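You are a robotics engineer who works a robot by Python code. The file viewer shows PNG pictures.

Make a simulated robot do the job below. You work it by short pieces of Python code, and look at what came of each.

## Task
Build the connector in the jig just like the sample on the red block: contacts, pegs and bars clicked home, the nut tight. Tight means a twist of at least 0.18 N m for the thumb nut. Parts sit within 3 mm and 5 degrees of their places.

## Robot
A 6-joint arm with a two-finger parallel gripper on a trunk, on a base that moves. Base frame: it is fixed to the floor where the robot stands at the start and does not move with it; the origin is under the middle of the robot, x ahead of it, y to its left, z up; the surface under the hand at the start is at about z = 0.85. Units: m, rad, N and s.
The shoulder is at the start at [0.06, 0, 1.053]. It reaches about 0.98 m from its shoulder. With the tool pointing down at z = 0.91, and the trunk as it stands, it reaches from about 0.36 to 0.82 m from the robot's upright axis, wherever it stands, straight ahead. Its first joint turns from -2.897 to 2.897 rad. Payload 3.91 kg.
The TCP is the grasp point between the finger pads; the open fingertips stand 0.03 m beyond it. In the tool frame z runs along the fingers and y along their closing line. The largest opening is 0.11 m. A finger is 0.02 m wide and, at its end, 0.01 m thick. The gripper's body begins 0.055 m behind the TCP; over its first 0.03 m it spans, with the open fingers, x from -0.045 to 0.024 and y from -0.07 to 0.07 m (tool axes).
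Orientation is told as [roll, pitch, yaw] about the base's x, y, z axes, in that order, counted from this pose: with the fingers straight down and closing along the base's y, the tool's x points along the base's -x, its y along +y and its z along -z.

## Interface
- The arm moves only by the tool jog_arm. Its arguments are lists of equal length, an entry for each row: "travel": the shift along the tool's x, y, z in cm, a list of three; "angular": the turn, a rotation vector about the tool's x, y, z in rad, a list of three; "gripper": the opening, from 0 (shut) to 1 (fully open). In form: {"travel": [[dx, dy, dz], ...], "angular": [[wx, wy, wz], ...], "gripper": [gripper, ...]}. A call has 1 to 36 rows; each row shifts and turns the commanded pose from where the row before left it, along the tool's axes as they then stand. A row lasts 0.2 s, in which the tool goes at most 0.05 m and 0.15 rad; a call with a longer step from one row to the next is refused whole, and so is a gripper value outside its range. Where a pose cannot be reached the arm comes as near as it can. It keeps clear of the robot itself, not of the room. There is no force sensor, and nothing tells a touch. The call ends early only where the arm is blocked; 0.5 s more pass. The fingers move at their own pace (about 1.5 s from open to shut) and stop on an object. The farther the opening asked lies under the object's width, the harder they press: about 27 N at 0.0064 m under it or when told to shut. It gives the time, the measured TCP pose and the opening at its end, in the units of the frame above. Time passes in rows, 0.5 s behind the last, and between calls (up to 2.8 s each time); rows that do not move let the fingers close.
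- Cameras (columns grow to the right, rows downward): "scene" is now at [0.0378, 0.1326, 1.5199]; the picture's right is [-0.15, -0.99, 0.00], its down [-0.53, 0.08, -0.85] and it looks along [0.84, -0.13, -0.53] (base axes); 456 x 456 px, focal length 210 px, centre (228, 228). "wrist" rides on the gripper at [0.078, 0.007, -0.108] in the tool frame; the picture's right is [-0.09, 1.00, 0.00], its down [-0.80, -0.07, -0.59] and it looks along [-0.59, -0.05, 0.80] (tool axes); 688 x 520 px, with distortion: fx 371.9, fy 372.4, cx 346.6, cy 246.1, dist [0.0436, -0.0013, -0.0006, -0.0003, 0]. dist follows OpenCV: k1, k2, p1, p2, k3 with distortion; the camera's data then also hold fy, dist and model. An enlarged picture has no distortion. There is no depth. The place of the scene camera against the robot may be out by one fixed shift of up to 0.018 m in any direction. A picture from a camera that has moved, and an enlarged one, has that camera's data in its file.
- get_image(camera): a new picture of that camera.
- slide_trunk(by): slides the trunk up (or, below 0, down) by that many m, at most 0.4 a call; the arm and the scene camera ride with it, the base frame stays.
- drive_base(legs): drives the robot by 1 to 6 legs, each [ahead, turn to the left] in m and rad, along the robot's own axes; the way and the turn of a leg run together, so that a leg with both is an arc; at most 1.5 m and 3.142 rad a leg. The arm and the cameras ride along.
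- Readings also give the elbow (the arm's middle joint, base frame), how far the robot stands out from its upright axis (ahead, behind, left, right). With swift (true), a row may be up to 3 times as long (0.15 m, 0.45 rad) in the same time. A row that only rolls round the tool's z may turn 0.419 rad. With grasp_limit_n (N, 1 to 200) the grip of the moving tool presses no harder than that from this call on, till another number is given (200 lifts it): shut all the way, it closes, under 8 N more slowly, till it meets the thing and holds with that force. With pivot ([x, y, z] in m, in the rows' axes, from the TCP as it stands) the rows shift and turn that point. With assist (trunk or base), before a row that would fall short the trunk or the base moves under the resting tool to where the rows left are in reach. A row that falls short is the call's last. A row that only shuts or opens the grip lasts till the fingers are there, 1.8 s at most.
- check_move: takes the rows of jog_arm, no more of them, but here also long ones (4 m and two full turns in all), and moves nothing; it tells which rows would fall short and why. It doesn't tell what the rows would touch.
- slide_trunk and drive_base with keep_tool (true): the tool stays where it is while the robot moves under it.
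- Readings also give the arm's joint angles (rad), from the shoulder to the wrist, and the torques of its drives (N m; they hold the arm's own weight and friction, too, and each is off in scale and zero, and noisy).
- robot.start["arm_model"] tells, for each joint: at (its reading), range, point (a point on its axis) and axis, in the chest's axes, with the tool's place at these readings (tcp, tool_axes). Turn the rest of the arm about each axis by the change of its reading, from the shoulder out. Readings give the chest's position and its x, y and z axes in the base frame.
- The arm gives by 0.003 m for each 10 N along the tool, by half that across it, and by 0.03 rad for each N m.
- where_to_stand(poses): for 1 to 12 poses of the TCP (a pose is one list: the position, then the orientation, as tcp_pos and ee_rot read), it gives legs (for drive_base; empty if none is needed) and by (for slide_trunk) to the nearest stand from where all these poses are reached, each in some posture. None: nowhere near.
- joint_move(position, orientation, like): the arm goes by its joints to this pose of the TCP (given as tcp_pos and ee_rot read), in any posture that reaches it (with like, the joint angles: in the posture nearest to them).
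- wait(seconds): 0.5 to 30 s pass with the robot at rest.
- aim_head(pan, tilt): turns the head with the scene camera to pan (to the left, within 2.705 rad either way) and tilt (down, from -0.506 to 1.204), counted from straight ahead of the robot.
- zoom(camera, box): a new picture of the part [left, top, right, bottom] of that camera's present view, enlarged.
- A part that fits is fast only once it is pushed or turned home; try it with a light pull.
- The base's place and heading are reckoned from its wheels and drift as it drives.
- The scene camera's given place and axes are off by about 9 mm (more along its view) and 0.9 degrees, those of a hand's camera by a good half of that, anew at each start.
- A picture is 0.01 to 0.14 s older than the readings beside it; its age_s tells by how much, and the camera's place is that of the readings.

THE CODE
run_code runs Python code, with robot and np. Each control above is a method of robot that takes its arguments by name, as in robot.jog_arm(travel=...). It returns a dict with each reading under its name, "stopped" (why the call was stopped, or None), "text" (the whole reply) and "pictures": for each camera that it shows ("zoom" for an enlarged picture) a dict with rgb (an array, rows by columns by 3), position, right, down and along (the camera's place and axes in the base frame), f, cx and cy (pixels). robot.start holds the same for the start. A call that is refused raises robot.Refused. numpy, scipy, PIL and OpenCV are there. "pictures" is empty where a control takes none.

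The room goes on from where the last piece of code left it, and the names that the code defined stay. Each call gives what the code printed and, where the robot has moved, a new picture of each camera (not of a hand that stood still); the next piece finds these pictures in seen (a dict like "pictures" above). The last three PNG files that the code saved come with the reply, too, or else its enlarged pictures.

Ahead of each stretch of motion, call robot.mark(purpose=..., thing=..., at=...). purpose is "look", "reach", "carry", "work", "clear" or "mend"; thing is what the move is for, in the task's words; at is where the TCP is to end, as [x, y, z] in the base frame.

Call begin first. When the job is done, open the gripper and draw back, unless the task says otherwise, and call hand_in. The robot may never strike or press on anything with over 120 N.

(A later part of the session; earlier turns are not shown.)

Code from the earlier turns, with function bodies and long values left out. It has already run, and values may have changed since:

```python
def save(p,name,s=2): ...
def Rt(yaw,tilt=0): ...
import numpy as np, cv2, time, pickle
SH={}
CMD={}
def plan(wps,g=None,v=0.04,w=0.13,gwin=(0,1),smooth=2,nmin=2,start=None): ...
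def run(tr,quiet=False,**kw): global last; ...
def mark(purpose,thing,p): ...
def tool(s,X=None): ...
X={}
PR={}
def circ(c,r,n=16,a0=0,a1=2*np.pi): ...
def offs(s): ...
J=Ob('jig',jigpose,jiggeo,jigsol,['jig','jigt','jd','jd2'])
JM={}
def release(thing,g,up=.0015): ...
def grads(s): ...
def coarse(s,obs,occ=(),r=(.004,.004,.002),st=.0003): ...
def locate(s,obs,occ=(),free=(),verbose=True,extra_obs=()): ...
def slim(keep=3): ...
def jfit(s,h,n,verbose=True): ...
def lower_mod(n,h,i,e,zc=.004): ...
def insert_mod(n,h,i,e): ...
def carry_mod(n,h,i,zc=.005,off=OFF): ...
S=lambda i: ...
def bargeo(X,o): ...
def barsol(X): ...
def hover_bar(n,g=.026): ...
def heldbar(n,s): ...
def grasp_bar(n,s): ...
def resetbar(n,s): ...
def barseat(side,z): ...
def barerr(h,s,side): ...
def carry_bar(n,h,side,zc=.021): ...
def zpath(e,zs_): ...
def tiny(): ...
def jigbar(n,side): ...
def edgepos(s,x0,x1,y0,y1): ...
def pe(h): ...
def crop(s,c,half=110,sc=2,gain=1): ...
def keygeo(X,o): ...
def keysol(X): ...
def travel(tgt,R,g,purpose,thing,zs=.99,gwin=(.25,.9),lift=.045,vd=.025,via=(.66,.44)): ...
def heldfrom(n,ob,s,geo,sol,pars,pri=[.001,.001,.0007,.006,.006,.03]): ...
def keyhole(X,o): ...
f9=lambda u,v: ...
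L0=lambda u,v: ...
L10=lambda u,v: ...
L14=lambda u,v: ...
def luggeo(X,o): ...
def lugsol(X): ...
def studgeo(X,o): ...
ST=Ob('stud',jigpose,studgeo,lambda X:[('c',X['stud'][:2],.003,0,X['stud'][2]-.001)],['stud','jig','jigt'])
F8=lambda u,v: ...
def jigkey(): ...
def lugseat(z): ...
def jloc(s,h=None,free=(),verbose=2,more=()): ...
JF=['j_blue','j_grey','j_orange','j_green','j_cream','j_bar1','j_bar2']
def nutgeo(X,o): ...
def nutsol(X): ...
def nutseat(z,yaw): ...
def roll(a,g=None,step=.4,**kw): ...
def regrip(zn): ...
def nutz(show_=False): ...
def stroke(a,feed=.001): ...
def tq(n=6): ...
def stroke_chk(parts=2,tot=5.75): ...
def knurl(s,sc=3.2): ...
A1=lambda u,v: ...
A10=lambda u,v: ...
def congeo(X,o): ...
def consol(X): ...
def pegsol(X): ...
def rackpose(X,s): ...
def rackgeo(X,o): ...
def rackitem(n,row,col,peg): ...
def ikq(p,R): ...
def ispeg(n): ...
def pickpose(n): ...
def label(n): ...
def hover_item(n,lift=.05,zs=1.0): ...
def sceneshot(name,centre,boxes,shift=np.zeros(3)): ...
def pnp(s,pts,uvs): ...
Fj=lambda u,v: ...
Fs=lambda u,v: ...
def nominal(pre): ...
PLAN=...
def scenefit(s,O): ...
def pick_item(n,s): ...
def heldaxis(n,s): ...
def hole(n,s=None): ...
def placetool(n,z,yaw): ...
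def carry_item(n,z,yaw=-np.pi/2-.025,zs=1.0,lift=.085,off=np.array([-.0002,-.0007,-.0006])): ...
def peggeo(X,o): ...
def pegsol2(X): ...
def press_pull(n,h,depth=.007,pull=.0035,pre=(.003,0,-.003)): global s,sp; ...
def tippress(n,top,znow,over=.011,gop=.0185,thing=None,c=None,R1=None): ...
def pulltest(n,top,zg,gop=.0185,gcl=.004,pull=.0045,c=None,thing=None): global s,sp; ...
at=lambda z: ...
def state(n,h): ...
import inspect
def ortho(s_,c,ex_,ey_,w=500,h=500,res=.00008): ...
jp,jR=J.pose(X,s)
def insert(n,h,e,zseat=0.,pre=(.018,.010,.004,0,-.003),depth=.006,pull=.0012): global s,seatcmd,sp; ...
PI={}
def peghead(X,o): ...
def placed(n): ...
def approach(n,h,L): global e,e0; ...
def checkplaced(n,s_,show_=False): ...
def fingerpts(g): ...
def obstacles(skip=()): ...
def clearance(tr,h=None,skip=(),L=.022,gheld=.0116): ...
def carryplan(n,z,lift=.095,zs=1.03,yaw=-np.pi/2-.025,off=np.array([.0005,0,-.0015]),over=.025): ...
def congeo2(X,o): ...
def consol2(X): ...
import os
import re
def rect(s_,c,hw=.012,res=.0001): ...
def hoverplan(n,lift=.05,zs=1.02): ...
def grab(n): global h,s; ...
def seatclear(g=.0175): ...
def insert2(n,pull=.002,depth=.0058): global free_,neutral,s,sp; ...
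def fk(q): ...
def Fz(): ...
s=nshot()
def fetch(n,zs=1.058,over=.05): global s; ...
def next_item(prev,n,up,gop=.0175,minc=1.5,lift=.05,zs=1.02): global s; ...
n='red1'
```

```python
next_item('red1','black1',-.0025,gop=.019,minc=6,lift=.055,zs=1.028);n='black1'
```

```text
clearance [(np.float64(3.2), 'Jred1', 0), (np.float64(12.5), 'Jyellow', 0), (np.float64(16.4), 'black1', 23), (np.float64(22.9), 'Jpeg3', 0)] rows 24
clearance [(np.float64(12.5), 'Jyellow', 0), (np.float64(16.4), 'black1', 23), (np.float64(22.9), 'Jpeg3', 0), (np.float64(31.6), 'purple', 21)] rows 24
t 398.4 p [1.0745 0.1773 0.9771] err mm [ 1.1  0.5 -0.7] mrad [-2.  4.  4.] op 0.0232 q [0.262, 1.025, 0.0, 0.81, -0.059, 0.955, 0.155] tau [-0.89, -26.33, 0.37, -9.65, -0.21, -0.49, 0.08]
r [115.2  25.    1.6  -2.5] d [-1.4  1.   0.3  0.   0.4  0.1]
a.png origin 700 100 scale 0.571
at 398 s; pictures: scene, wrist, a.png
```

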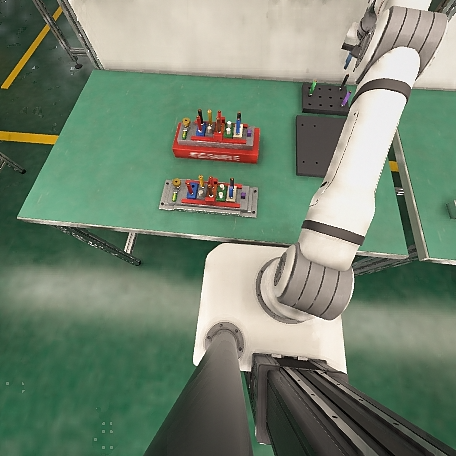

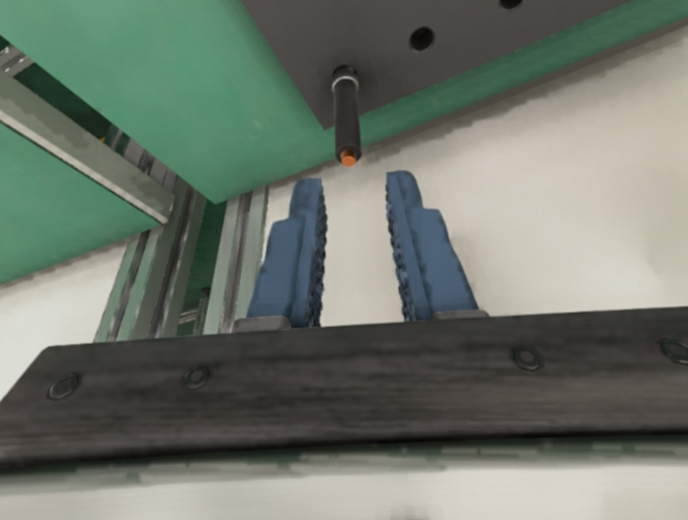

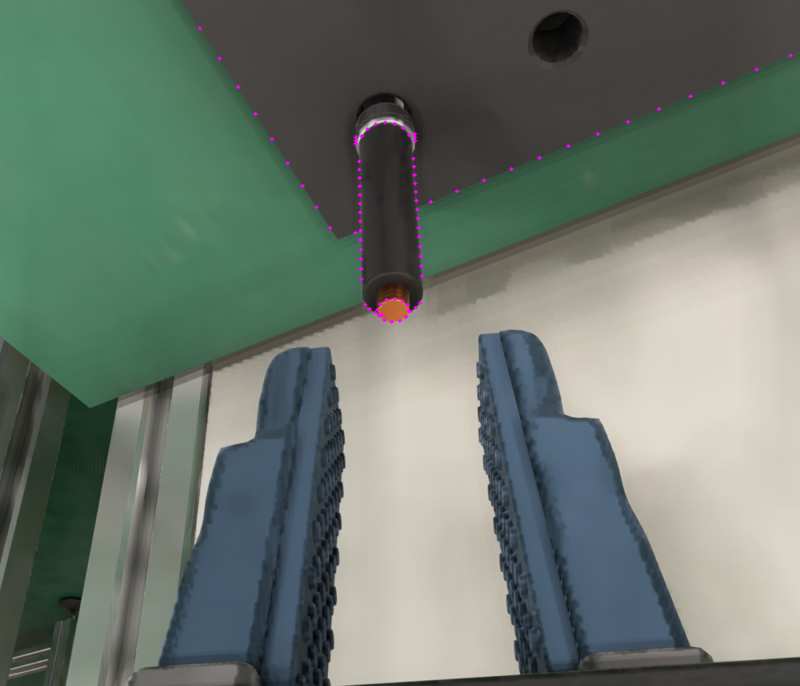

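```python
fetch(n,zs=1.065,over=.06)
```

```text
t 399.7 p [1.0765 0.1751 0.9335] err mm [ 3.7  0.  -2.4] mrad [-3. -1. -5.] op 0.0221 q [0.264, 1.059, 0.0, 0.862, -0.063, 0.86, 0.169] tau [-0.6, -27.5, 0.29, -9.93, -0.06, -0.37, 0.05]
t 400.3 p [1.0748 0.174  0.9338] err mm [ 2.  -1.1 -2.1] mrad [-3. -1. -5.] op 0.0105 q [0.264, 1.059, 0.0, 0.859, -0.063, 0.864, 0.169] tau [-0.64, -26.71, 0.17, -10.0, -0.13, -0.38, 0.09]
held [ 1.240e-02 -3.000e-04  6.040e-02 -6.710e-02  3.590e-01 -3.646e-01] off [ 2.1  0.4 -2.1]
a.png origin 1000 450 scale 0.875
[ 1.240e-02 -1.000e-04  6.040e-02  0.000e+00  3.631e-01  0.000e+00] 0.0105
clearance [(np.float64(8.2), 'Jred1', 27), (np.float64(18.3), 'Jyellow', 27), (np.float64(29.2), 'Jpeg3', 27), (np.float64(31.9), 'Jred2', 22)] rows 28
every row is in reach
t 406.3 p [0.5885 0.694  0.9837] err mm [ 1.1  2.1 -2.7] mrad [-1.  0. -1.] op 0.0104 q [-0.92, 0.368, 0.0, 1.997, -0.239, 1.086, 2.655] tau [-0.9, -15.58, -0.12, -7.29, -0.13, 0.3, 0.01]
held [ 1.210e-02 -1.000e-04  6.080e-02 -8.000e-04  3.571e-01  0.000e+00] off [ 1.3  2.6 -3. ]
tip err mm [ 1.08  1.56 10.14]
tip err mm [ 1.04  1.73 30.21]
axis [-0.002  0.009  1.   ] module [ 0.3 60.6 16.2  1.1 -6.3  2.1]
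a.png origin 1000 350 scale 1.0
clearance [(np.float64(3.7), 'Jred1', 1), (np.float64(15.7), 'Jyellow', 0), (np.float64(25.7), 'Jpeg3', 1), (np.float64(44.8), 'Jred2', 0)] rows 2
clearance [(np.float64(2.0), 'Jred1', 0), (np.float64(16.6), 'Jyellow', 0), (np.float64(26.5), 'Jpeg3', 0), (np.float64(45.2), 'Jred2', 0)] rows 1
at 406 s; pictures: scene, wrist, b.png, a.png
```

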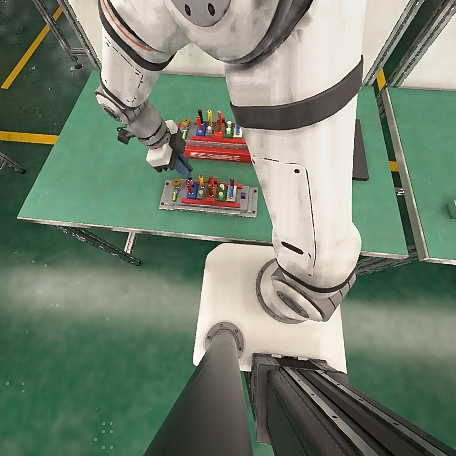

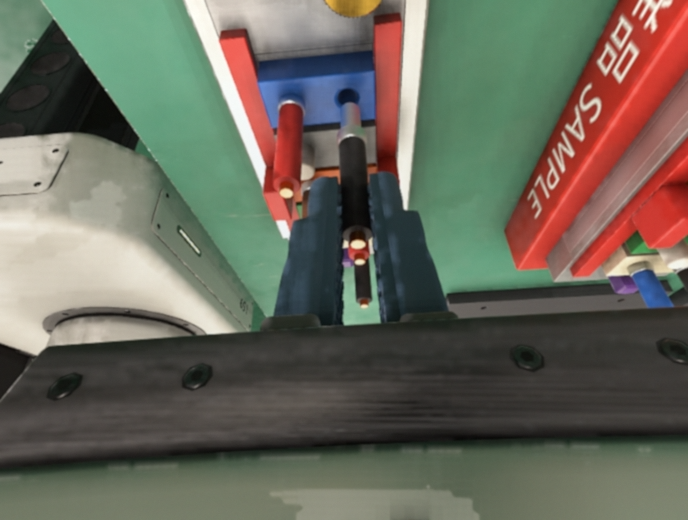

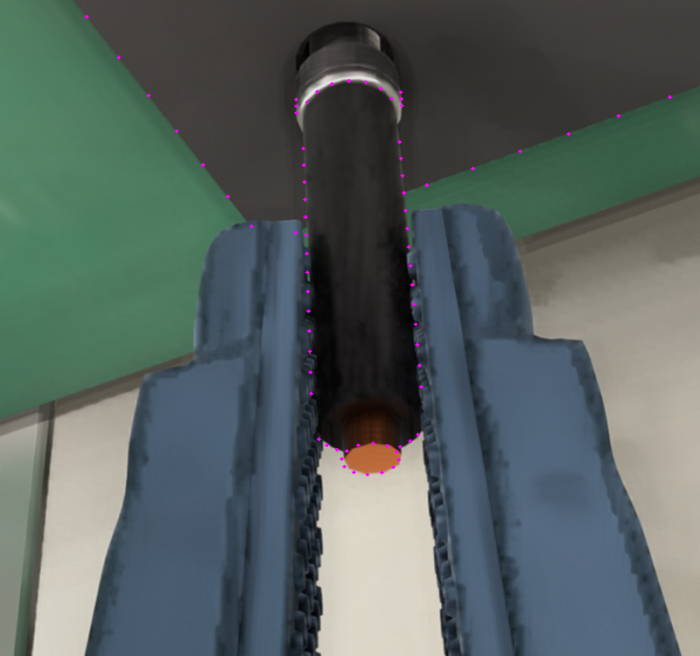

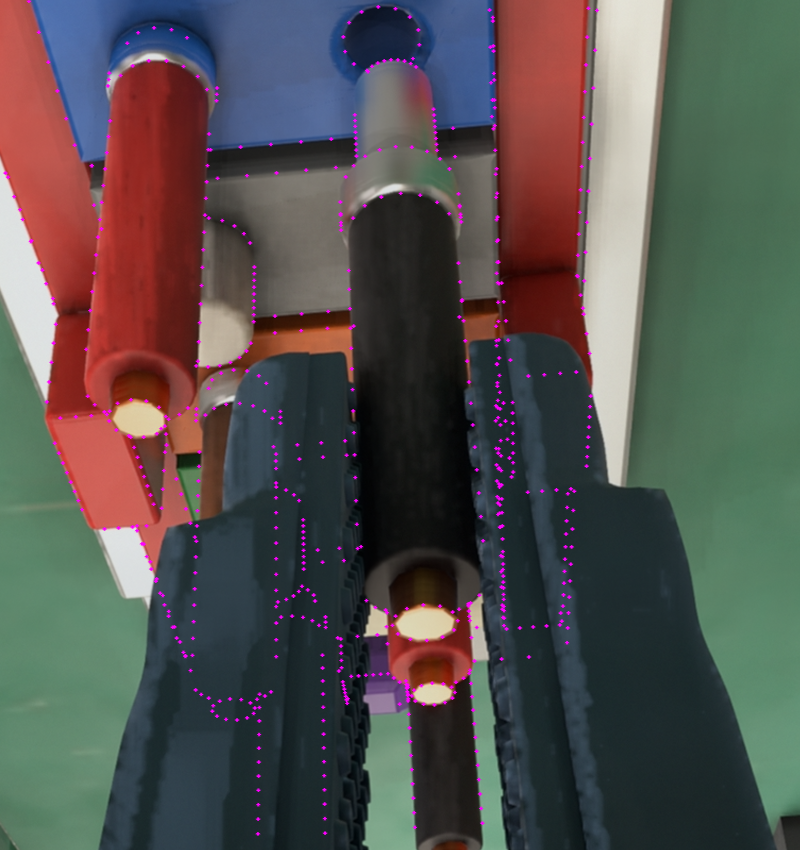

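```python
insert2(n,pull=.0027,depth=.0062);print(Fz())
```

```text
t 407.8 p [0.5887 0.69   0.955 ] err mm [ 2.3 -0.4  3.1] mrad [-4. -1. -0.] op 0.0103 q [-0.918, 0.417, 0.0, 2.021, -0.251, 1.018, 2.676] tau [-1.11, -9.78, 0.18, -4.28, 0.18, -1.12, 0.01]
black1 placed [-0.3 -0.2  1.6 -5.5  1.6] module [ 0.3 60.3 16.2 -1.8 -0.9  1.6] tool over hole [ 0.5  9.7 62.5]
press N 18.9 defl [1.6 1.4 2.6]
t 408.5 p [0.5885 0.6903 0.9558] err mm [ 2.1 -0.1 -4.5] mrad [ 2.  1. -1.] op 0.0104 q [-0.916, 0.408, 0.0, 2.026, -0.25, 1.016, 2.672] tau [0.3, -17.63, 0.06, -7.93, -0.35, 0.71, -0.07]
black1 placed [-0.1 -0.2  1.8 -0.8 -4.9] module [ 0.3 60.  16.3  0.9 -4.6 -3.8] tool over hole [ 0.6  9.9 63.2]
pull N 6.2 tool rise 0.85 defl [ 1.6  1.3 -4.9]
[ 5.5 -0.6]
at 409 s; pictures: scene, wrist, a.png
```

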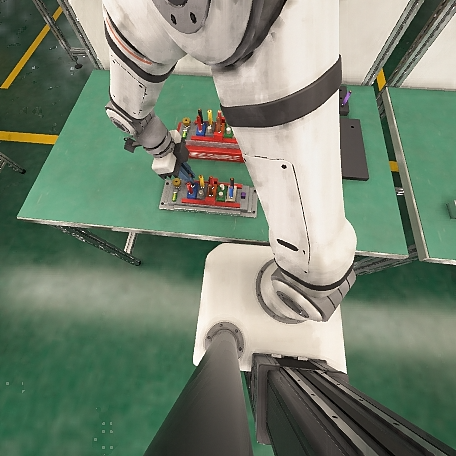

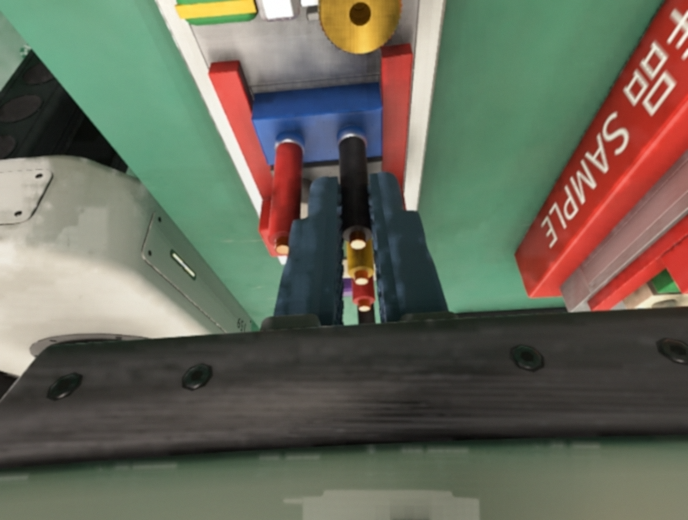

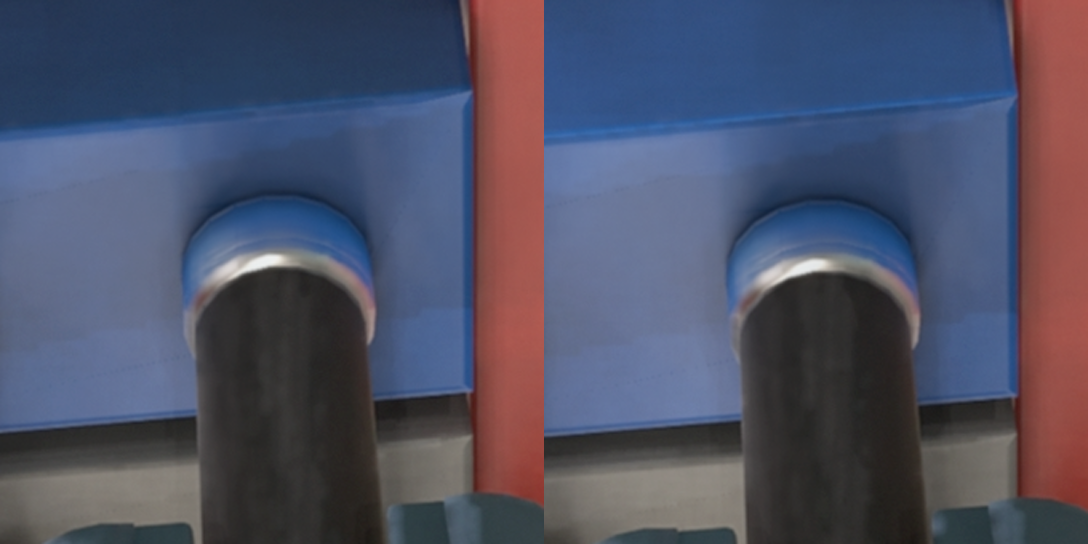

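```python
up=-.0025;gop=.0168;o=np.r_[offs(s)[0][:2],-.003]
keep=dict(CMD);CMD['p']=CMD['p']+[0,0,up];CMD['g']=gop
p0=CMD['p'].copy();end=np.array([.72,.33,1.09])
tr=plan([(p0+[0,0,.062],None,.022),(end,Rt(-.9,0))],g=.06,gwin=(.35,.95),smooth=1)
CMD['p']=p0+o;t2=[(p+o,R,g) for p,R,g in tr];c=clearance(t2);CMD.update(keep)
assert c>1
release(label(n),gop,up=up)
mark('clear','connector',end);run(tr)
z=robot.zoom(camera='scene',box=[155,105,265,225]);save(z['pictures']['zoom'],'a.png',2)
```

```text
clearance [(np.float64(2.3), 'Jblack1', 0), (np.float64(2.7), 'Jred1', 0), (np.float64(15.4), 'Jyellow', 0), (np.float64(25.6), 'Jpeg3', 0)] rows 14
t 412.9 p [0.7209 0.3292 1.0889] err mm [ 0.9 -0.8 -1.1] mrad [-3.  1.  0.] op 0.0599 q [0.155, 0.11, 0.0, 1.988, -0.005, 1.042, 0.744] tau [0.45, -11.86, 0.13, -8.33, 0.09, -0.05, 0.01]
at 413 s; pictures: scene, wrist, a.png
```

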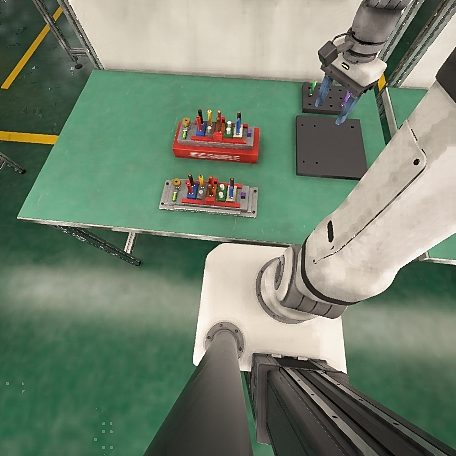

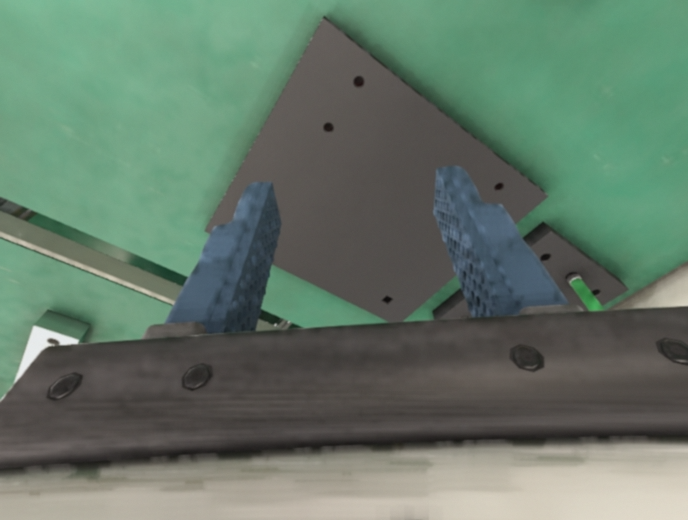

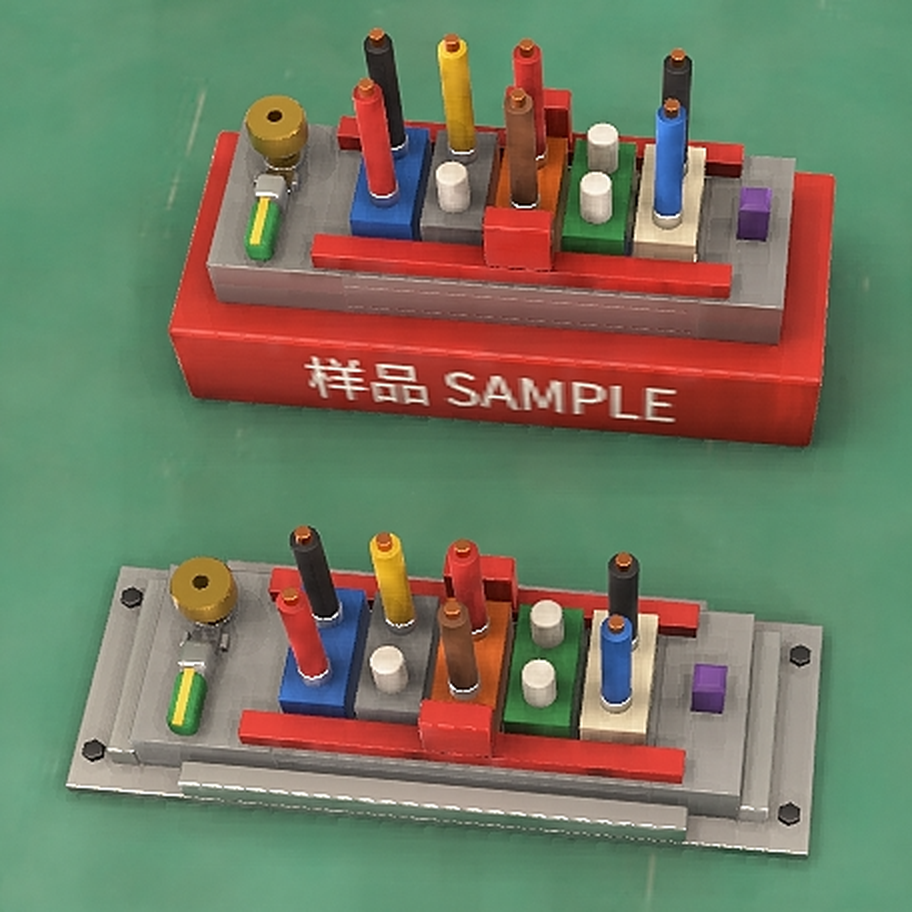

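```python
old=X['d_cj'].copy()
sj=sceneshot('cj',X['jig'][:3],[[150,160,226,236],[195,160,271,236]])
X['d_cj'][:]=old;sj['d']=X['d_cj'];PR['d_cj']=(old.copy(),PR['d_cj'][1])
OJ,mkj=nominal('ji_')
for k,(i,sg) in PLAN.items():
    if ispeg(k): mkj(k,(sg*.0135,(2-i)*.03005),.0161,0,peghead,lambda X:[('c',(0,0),X['peg'][0],0,X['peg'][1])],.003)
    else: mkj(k,(sg*.0135,(2-i)*.03005),.0181,0,congeo,consol,.003)
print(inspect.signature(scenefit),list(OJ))
scenefit(sj,OJ)
for k in OJ:
    sk=[q for q in X if q.endswith('_'+k) and q.startswith('s')]
    print(k,(X['ji_'+k]*1e3).round(1),[(q,(X[q]*1e3).round(1)) for q in sk])
```

```text
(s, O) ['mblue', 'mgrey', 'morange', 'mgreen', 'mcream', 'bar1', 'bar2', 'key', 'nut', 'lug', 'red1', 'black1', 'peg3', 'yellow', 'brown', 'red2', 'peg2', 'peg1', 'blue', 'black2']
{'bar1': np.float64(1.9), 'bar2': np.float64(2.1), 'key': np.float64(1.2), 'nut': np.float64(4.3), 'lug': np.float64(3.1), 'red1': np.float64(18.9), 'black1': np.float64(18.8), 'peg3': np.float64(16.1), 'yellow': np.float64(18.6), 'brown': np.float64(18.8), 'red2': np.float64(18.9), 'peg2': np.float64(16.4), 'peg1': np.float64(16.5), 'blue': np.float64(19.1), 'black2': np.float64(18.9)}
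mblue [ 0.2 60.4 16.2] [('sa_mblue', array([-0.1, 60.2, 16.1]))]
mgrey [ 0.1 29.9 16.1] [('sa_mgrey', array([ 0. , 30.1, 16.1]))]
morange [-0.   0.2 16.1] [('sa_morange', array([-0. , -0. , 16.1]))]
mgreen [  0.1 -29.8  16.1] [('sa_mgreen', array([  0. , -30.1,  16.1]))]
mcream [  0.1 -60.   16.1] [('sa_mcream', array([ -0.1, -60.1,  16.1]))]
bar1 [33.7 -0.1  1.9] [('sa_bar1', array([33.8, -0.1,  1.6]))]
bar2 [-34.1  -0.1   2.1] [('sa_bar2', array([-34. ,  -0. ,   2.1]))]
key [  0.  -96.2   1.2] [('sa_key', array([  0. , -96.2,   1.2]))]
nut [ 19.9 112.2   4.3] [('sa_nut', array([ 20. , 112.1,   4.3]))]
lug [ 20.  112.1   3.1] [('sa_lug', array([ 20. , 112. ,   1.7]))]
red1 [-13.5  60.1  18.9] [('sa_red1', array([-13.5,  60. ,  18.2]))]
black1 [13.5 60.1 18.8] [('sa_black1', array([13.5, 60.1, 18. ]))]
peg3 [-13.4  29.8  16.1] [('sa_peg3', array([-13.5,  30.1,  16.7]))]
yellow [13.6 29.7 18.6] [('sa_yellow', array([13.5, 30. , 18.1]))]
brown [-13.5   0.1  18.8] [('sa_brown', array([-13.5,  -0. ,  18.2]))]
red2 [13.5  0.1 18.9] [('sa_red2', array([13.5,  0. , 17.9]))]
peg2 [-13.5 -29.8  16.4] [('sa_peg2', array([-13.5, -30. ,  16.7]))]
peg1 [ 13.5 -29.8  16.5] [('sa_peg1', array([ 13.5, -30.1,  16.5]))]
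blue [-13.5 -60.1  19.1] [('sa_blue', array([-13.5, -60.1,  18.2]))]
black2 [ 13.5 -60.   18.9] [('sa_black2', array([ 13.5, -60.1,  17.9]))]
at 413 s; pictures: 2172_zoom.png, 2173_zoom.png
```

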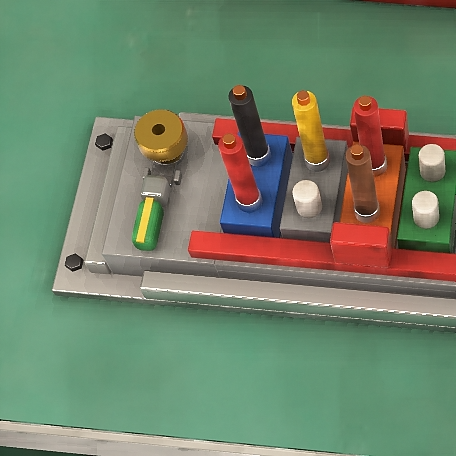

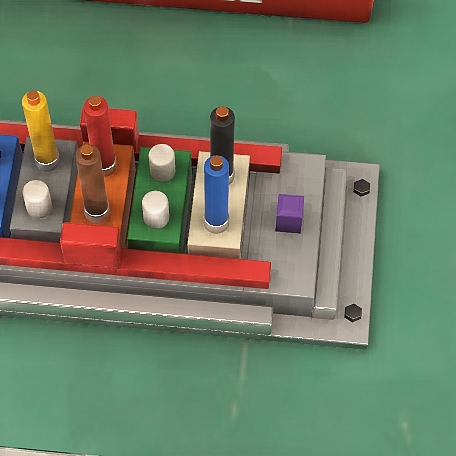

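```python
print('frame pose change',((X['d_cj']-old)*1e3).round(1))
def collargeo(X,o):
    a=np.arctan2(o[1],o[0]);rc=X['con'][4];cb=X['pin'][3]
    return congeo(X,o)+[circ((0,0,cb),rc-.0002,9,a-1.1,a+1.4)]
res={}
for k in list(SH)[-32:]:
    s_=SH[k];p=jR.T@(tool(s_)[0]-jp)
    if abs(p[0])<.03 and abs(p[1])<.09 and p[2]>.1:
        res[k]=p
print({k:(v*1e3).round(0) for k,v in res.items()})
order=['blue','black2','brown','red2','yellow','red1','black1']
hk=list(res)[-7:]
for j,k in enumerate(hk):
    vis={'black2':['blue'],'red2':['brown'],'black1':['red1'],'brown':['blue'],'yellow':['black2'],'red1':['yellow','brown']}.get(order[j],[])
    if not vis: continue
    s_=SH[k];obs=[]
    for v in vis: PI[v].geo=collargeo;obs.append(PI[v]);X['p_'+v][:]=[0,0,.002,0,0]
    locate(s_,[J,ST]+list(JM.values())+obs,free=['p_'+v for v in vis]+list(JF),verbose=False)
    print(k,order[j],{v:(X['p_'+v]*1e3).round(1) for v in vis})
slim()
z=robot.zoom(camera='scene',box=[285,65,385,165]);save(z['pictures']['zoom'],'a.png',1.5)
z=robot.zoom(camera='scene',box=[160,168,260,228]);save(z['pictures']['zoom'],'b.png',2.5)
```

```text
frame pose change [ 1.4  1.6  3.6 -1.9  7.4 -2.5]
{'s121': array([-13.,   3., 112.]), 's131': array([ 15.,   0., 111.]), 's136': array([ 13.,  31., 112.]), 's141': array([-14.,  61., 112.]), 's146': array([ 15.,  73., 108.])}
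s131 black2 {'blue': array([0., 0., 2., 0., 0.])}
s136 brown {'blue': array([0., 0., 2., 0., 0.])}
s141 red2 {'brown': array([-0.1, -0.5,  1.4,  4.8, -1.4])}
s146 yellow {'black2': array([-0.3, -0. ,  1.5, -3.7,  5. ])}
at 413 s; pictures: a.png, b.png
```

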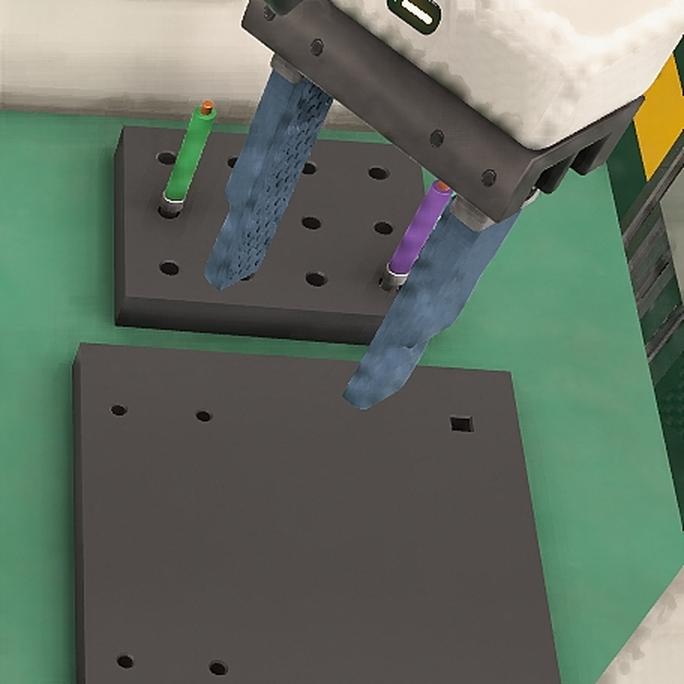

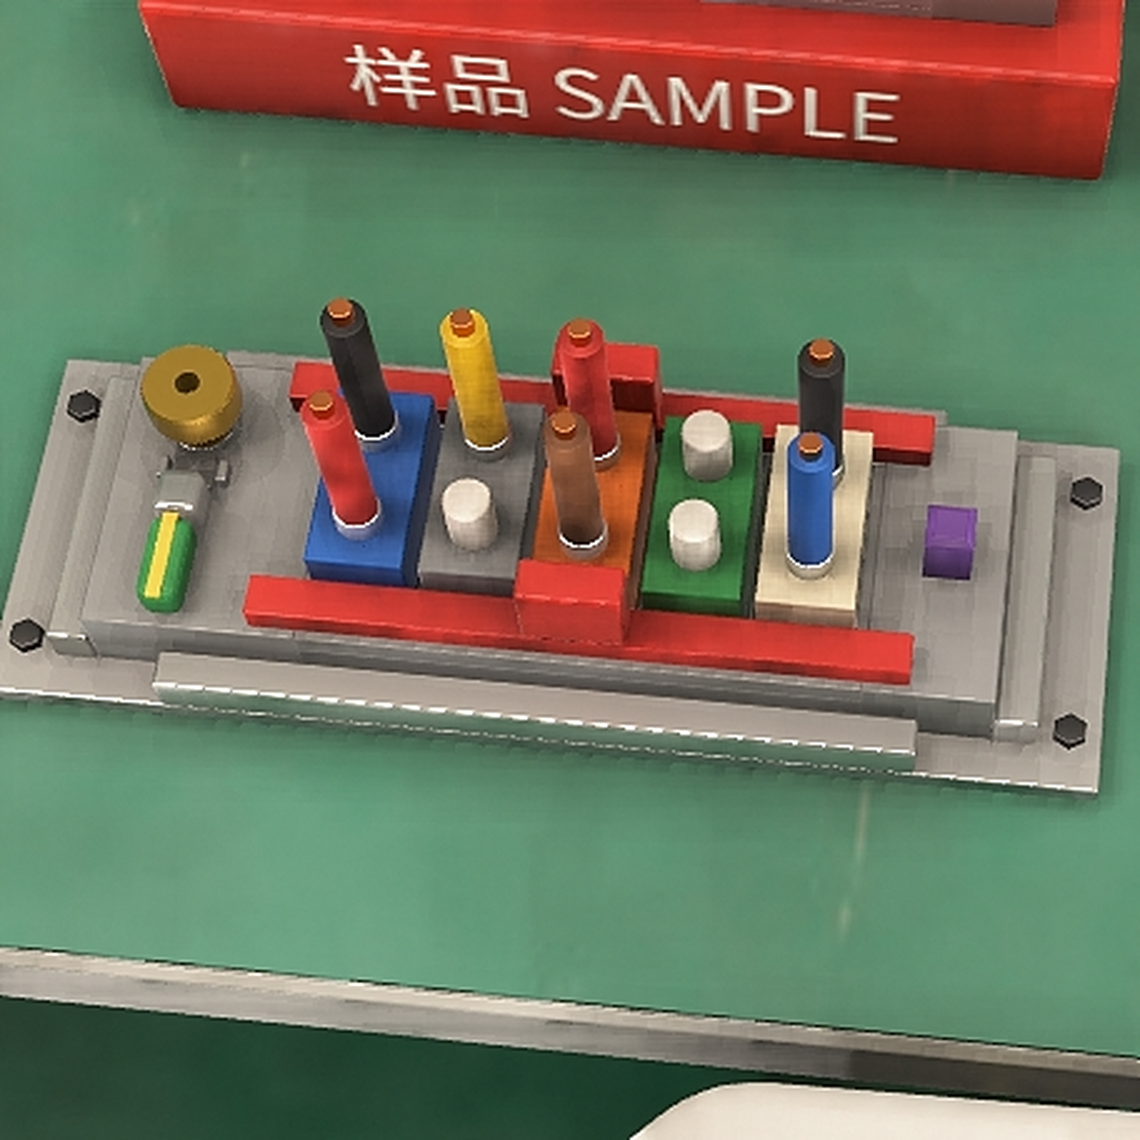

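```python
res={}
for k,s_ in SH.items():
    if not re.fullmatch(r's\d+',k) or int(k[1:])<105: continue
    p=jR.T@(tool(s_)[0]-jp)
    if abs(p[0])<.03 and abs(p[1])<.09 and p[2]>.1: res[k]=p
print({k:(v*1e3).round(0) for k,v in res.items()})
for j,k in enumerate(res):
    vis={'black2':['blue'],'red2':['brown'],'black1':['red1'],'yellow':['black2'],'red1':['yellow']}.get(order[j],[])
    if not vis: continue
    s_=SH[k];obs=[]
    for v in vis: PI[v].geo=collargeo;obs.append(PI[v]);X['p_'+v][:]=[0,0,.002,0,0]
    locate(s_,[J,ST]+list(JM.values())+obs,free=['p_'+v for v in vis]+list(JF),verbose=False)
    print(k,order[j],{v:(X['p_'+v]*1e3).round(1) for v in vis})
slim()
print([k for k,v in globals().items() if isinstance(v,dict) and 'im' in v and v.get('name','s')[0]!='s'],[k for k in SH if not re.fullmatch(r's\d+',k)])
print(len(os.listdir('pics')),sorted(os.listdir('pics'))[:5])
tiny()
```

```text
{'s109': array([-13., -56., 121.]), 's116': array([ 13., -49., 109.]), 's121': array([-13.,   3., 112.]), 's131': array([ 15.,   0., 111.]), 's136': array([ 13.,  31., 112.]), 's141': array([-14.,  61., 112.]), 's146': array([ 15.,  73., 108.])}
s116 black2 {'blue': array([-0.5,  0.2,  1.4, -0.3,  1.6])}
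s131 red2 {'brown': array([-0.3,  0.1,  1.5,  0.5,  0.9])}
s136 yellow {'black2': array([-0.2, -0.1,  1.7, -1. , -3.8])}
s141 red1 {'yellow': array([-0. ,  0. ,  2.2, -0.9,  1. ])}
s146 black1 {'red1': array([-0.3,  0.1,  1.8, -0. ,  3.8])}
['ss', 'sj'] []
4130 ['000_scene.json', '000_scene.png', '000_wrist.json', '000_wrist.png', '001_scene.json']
at 413 s; pictures: t.png
```

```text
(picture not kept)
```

Request:
hand_in()

```text
Handed in.
```

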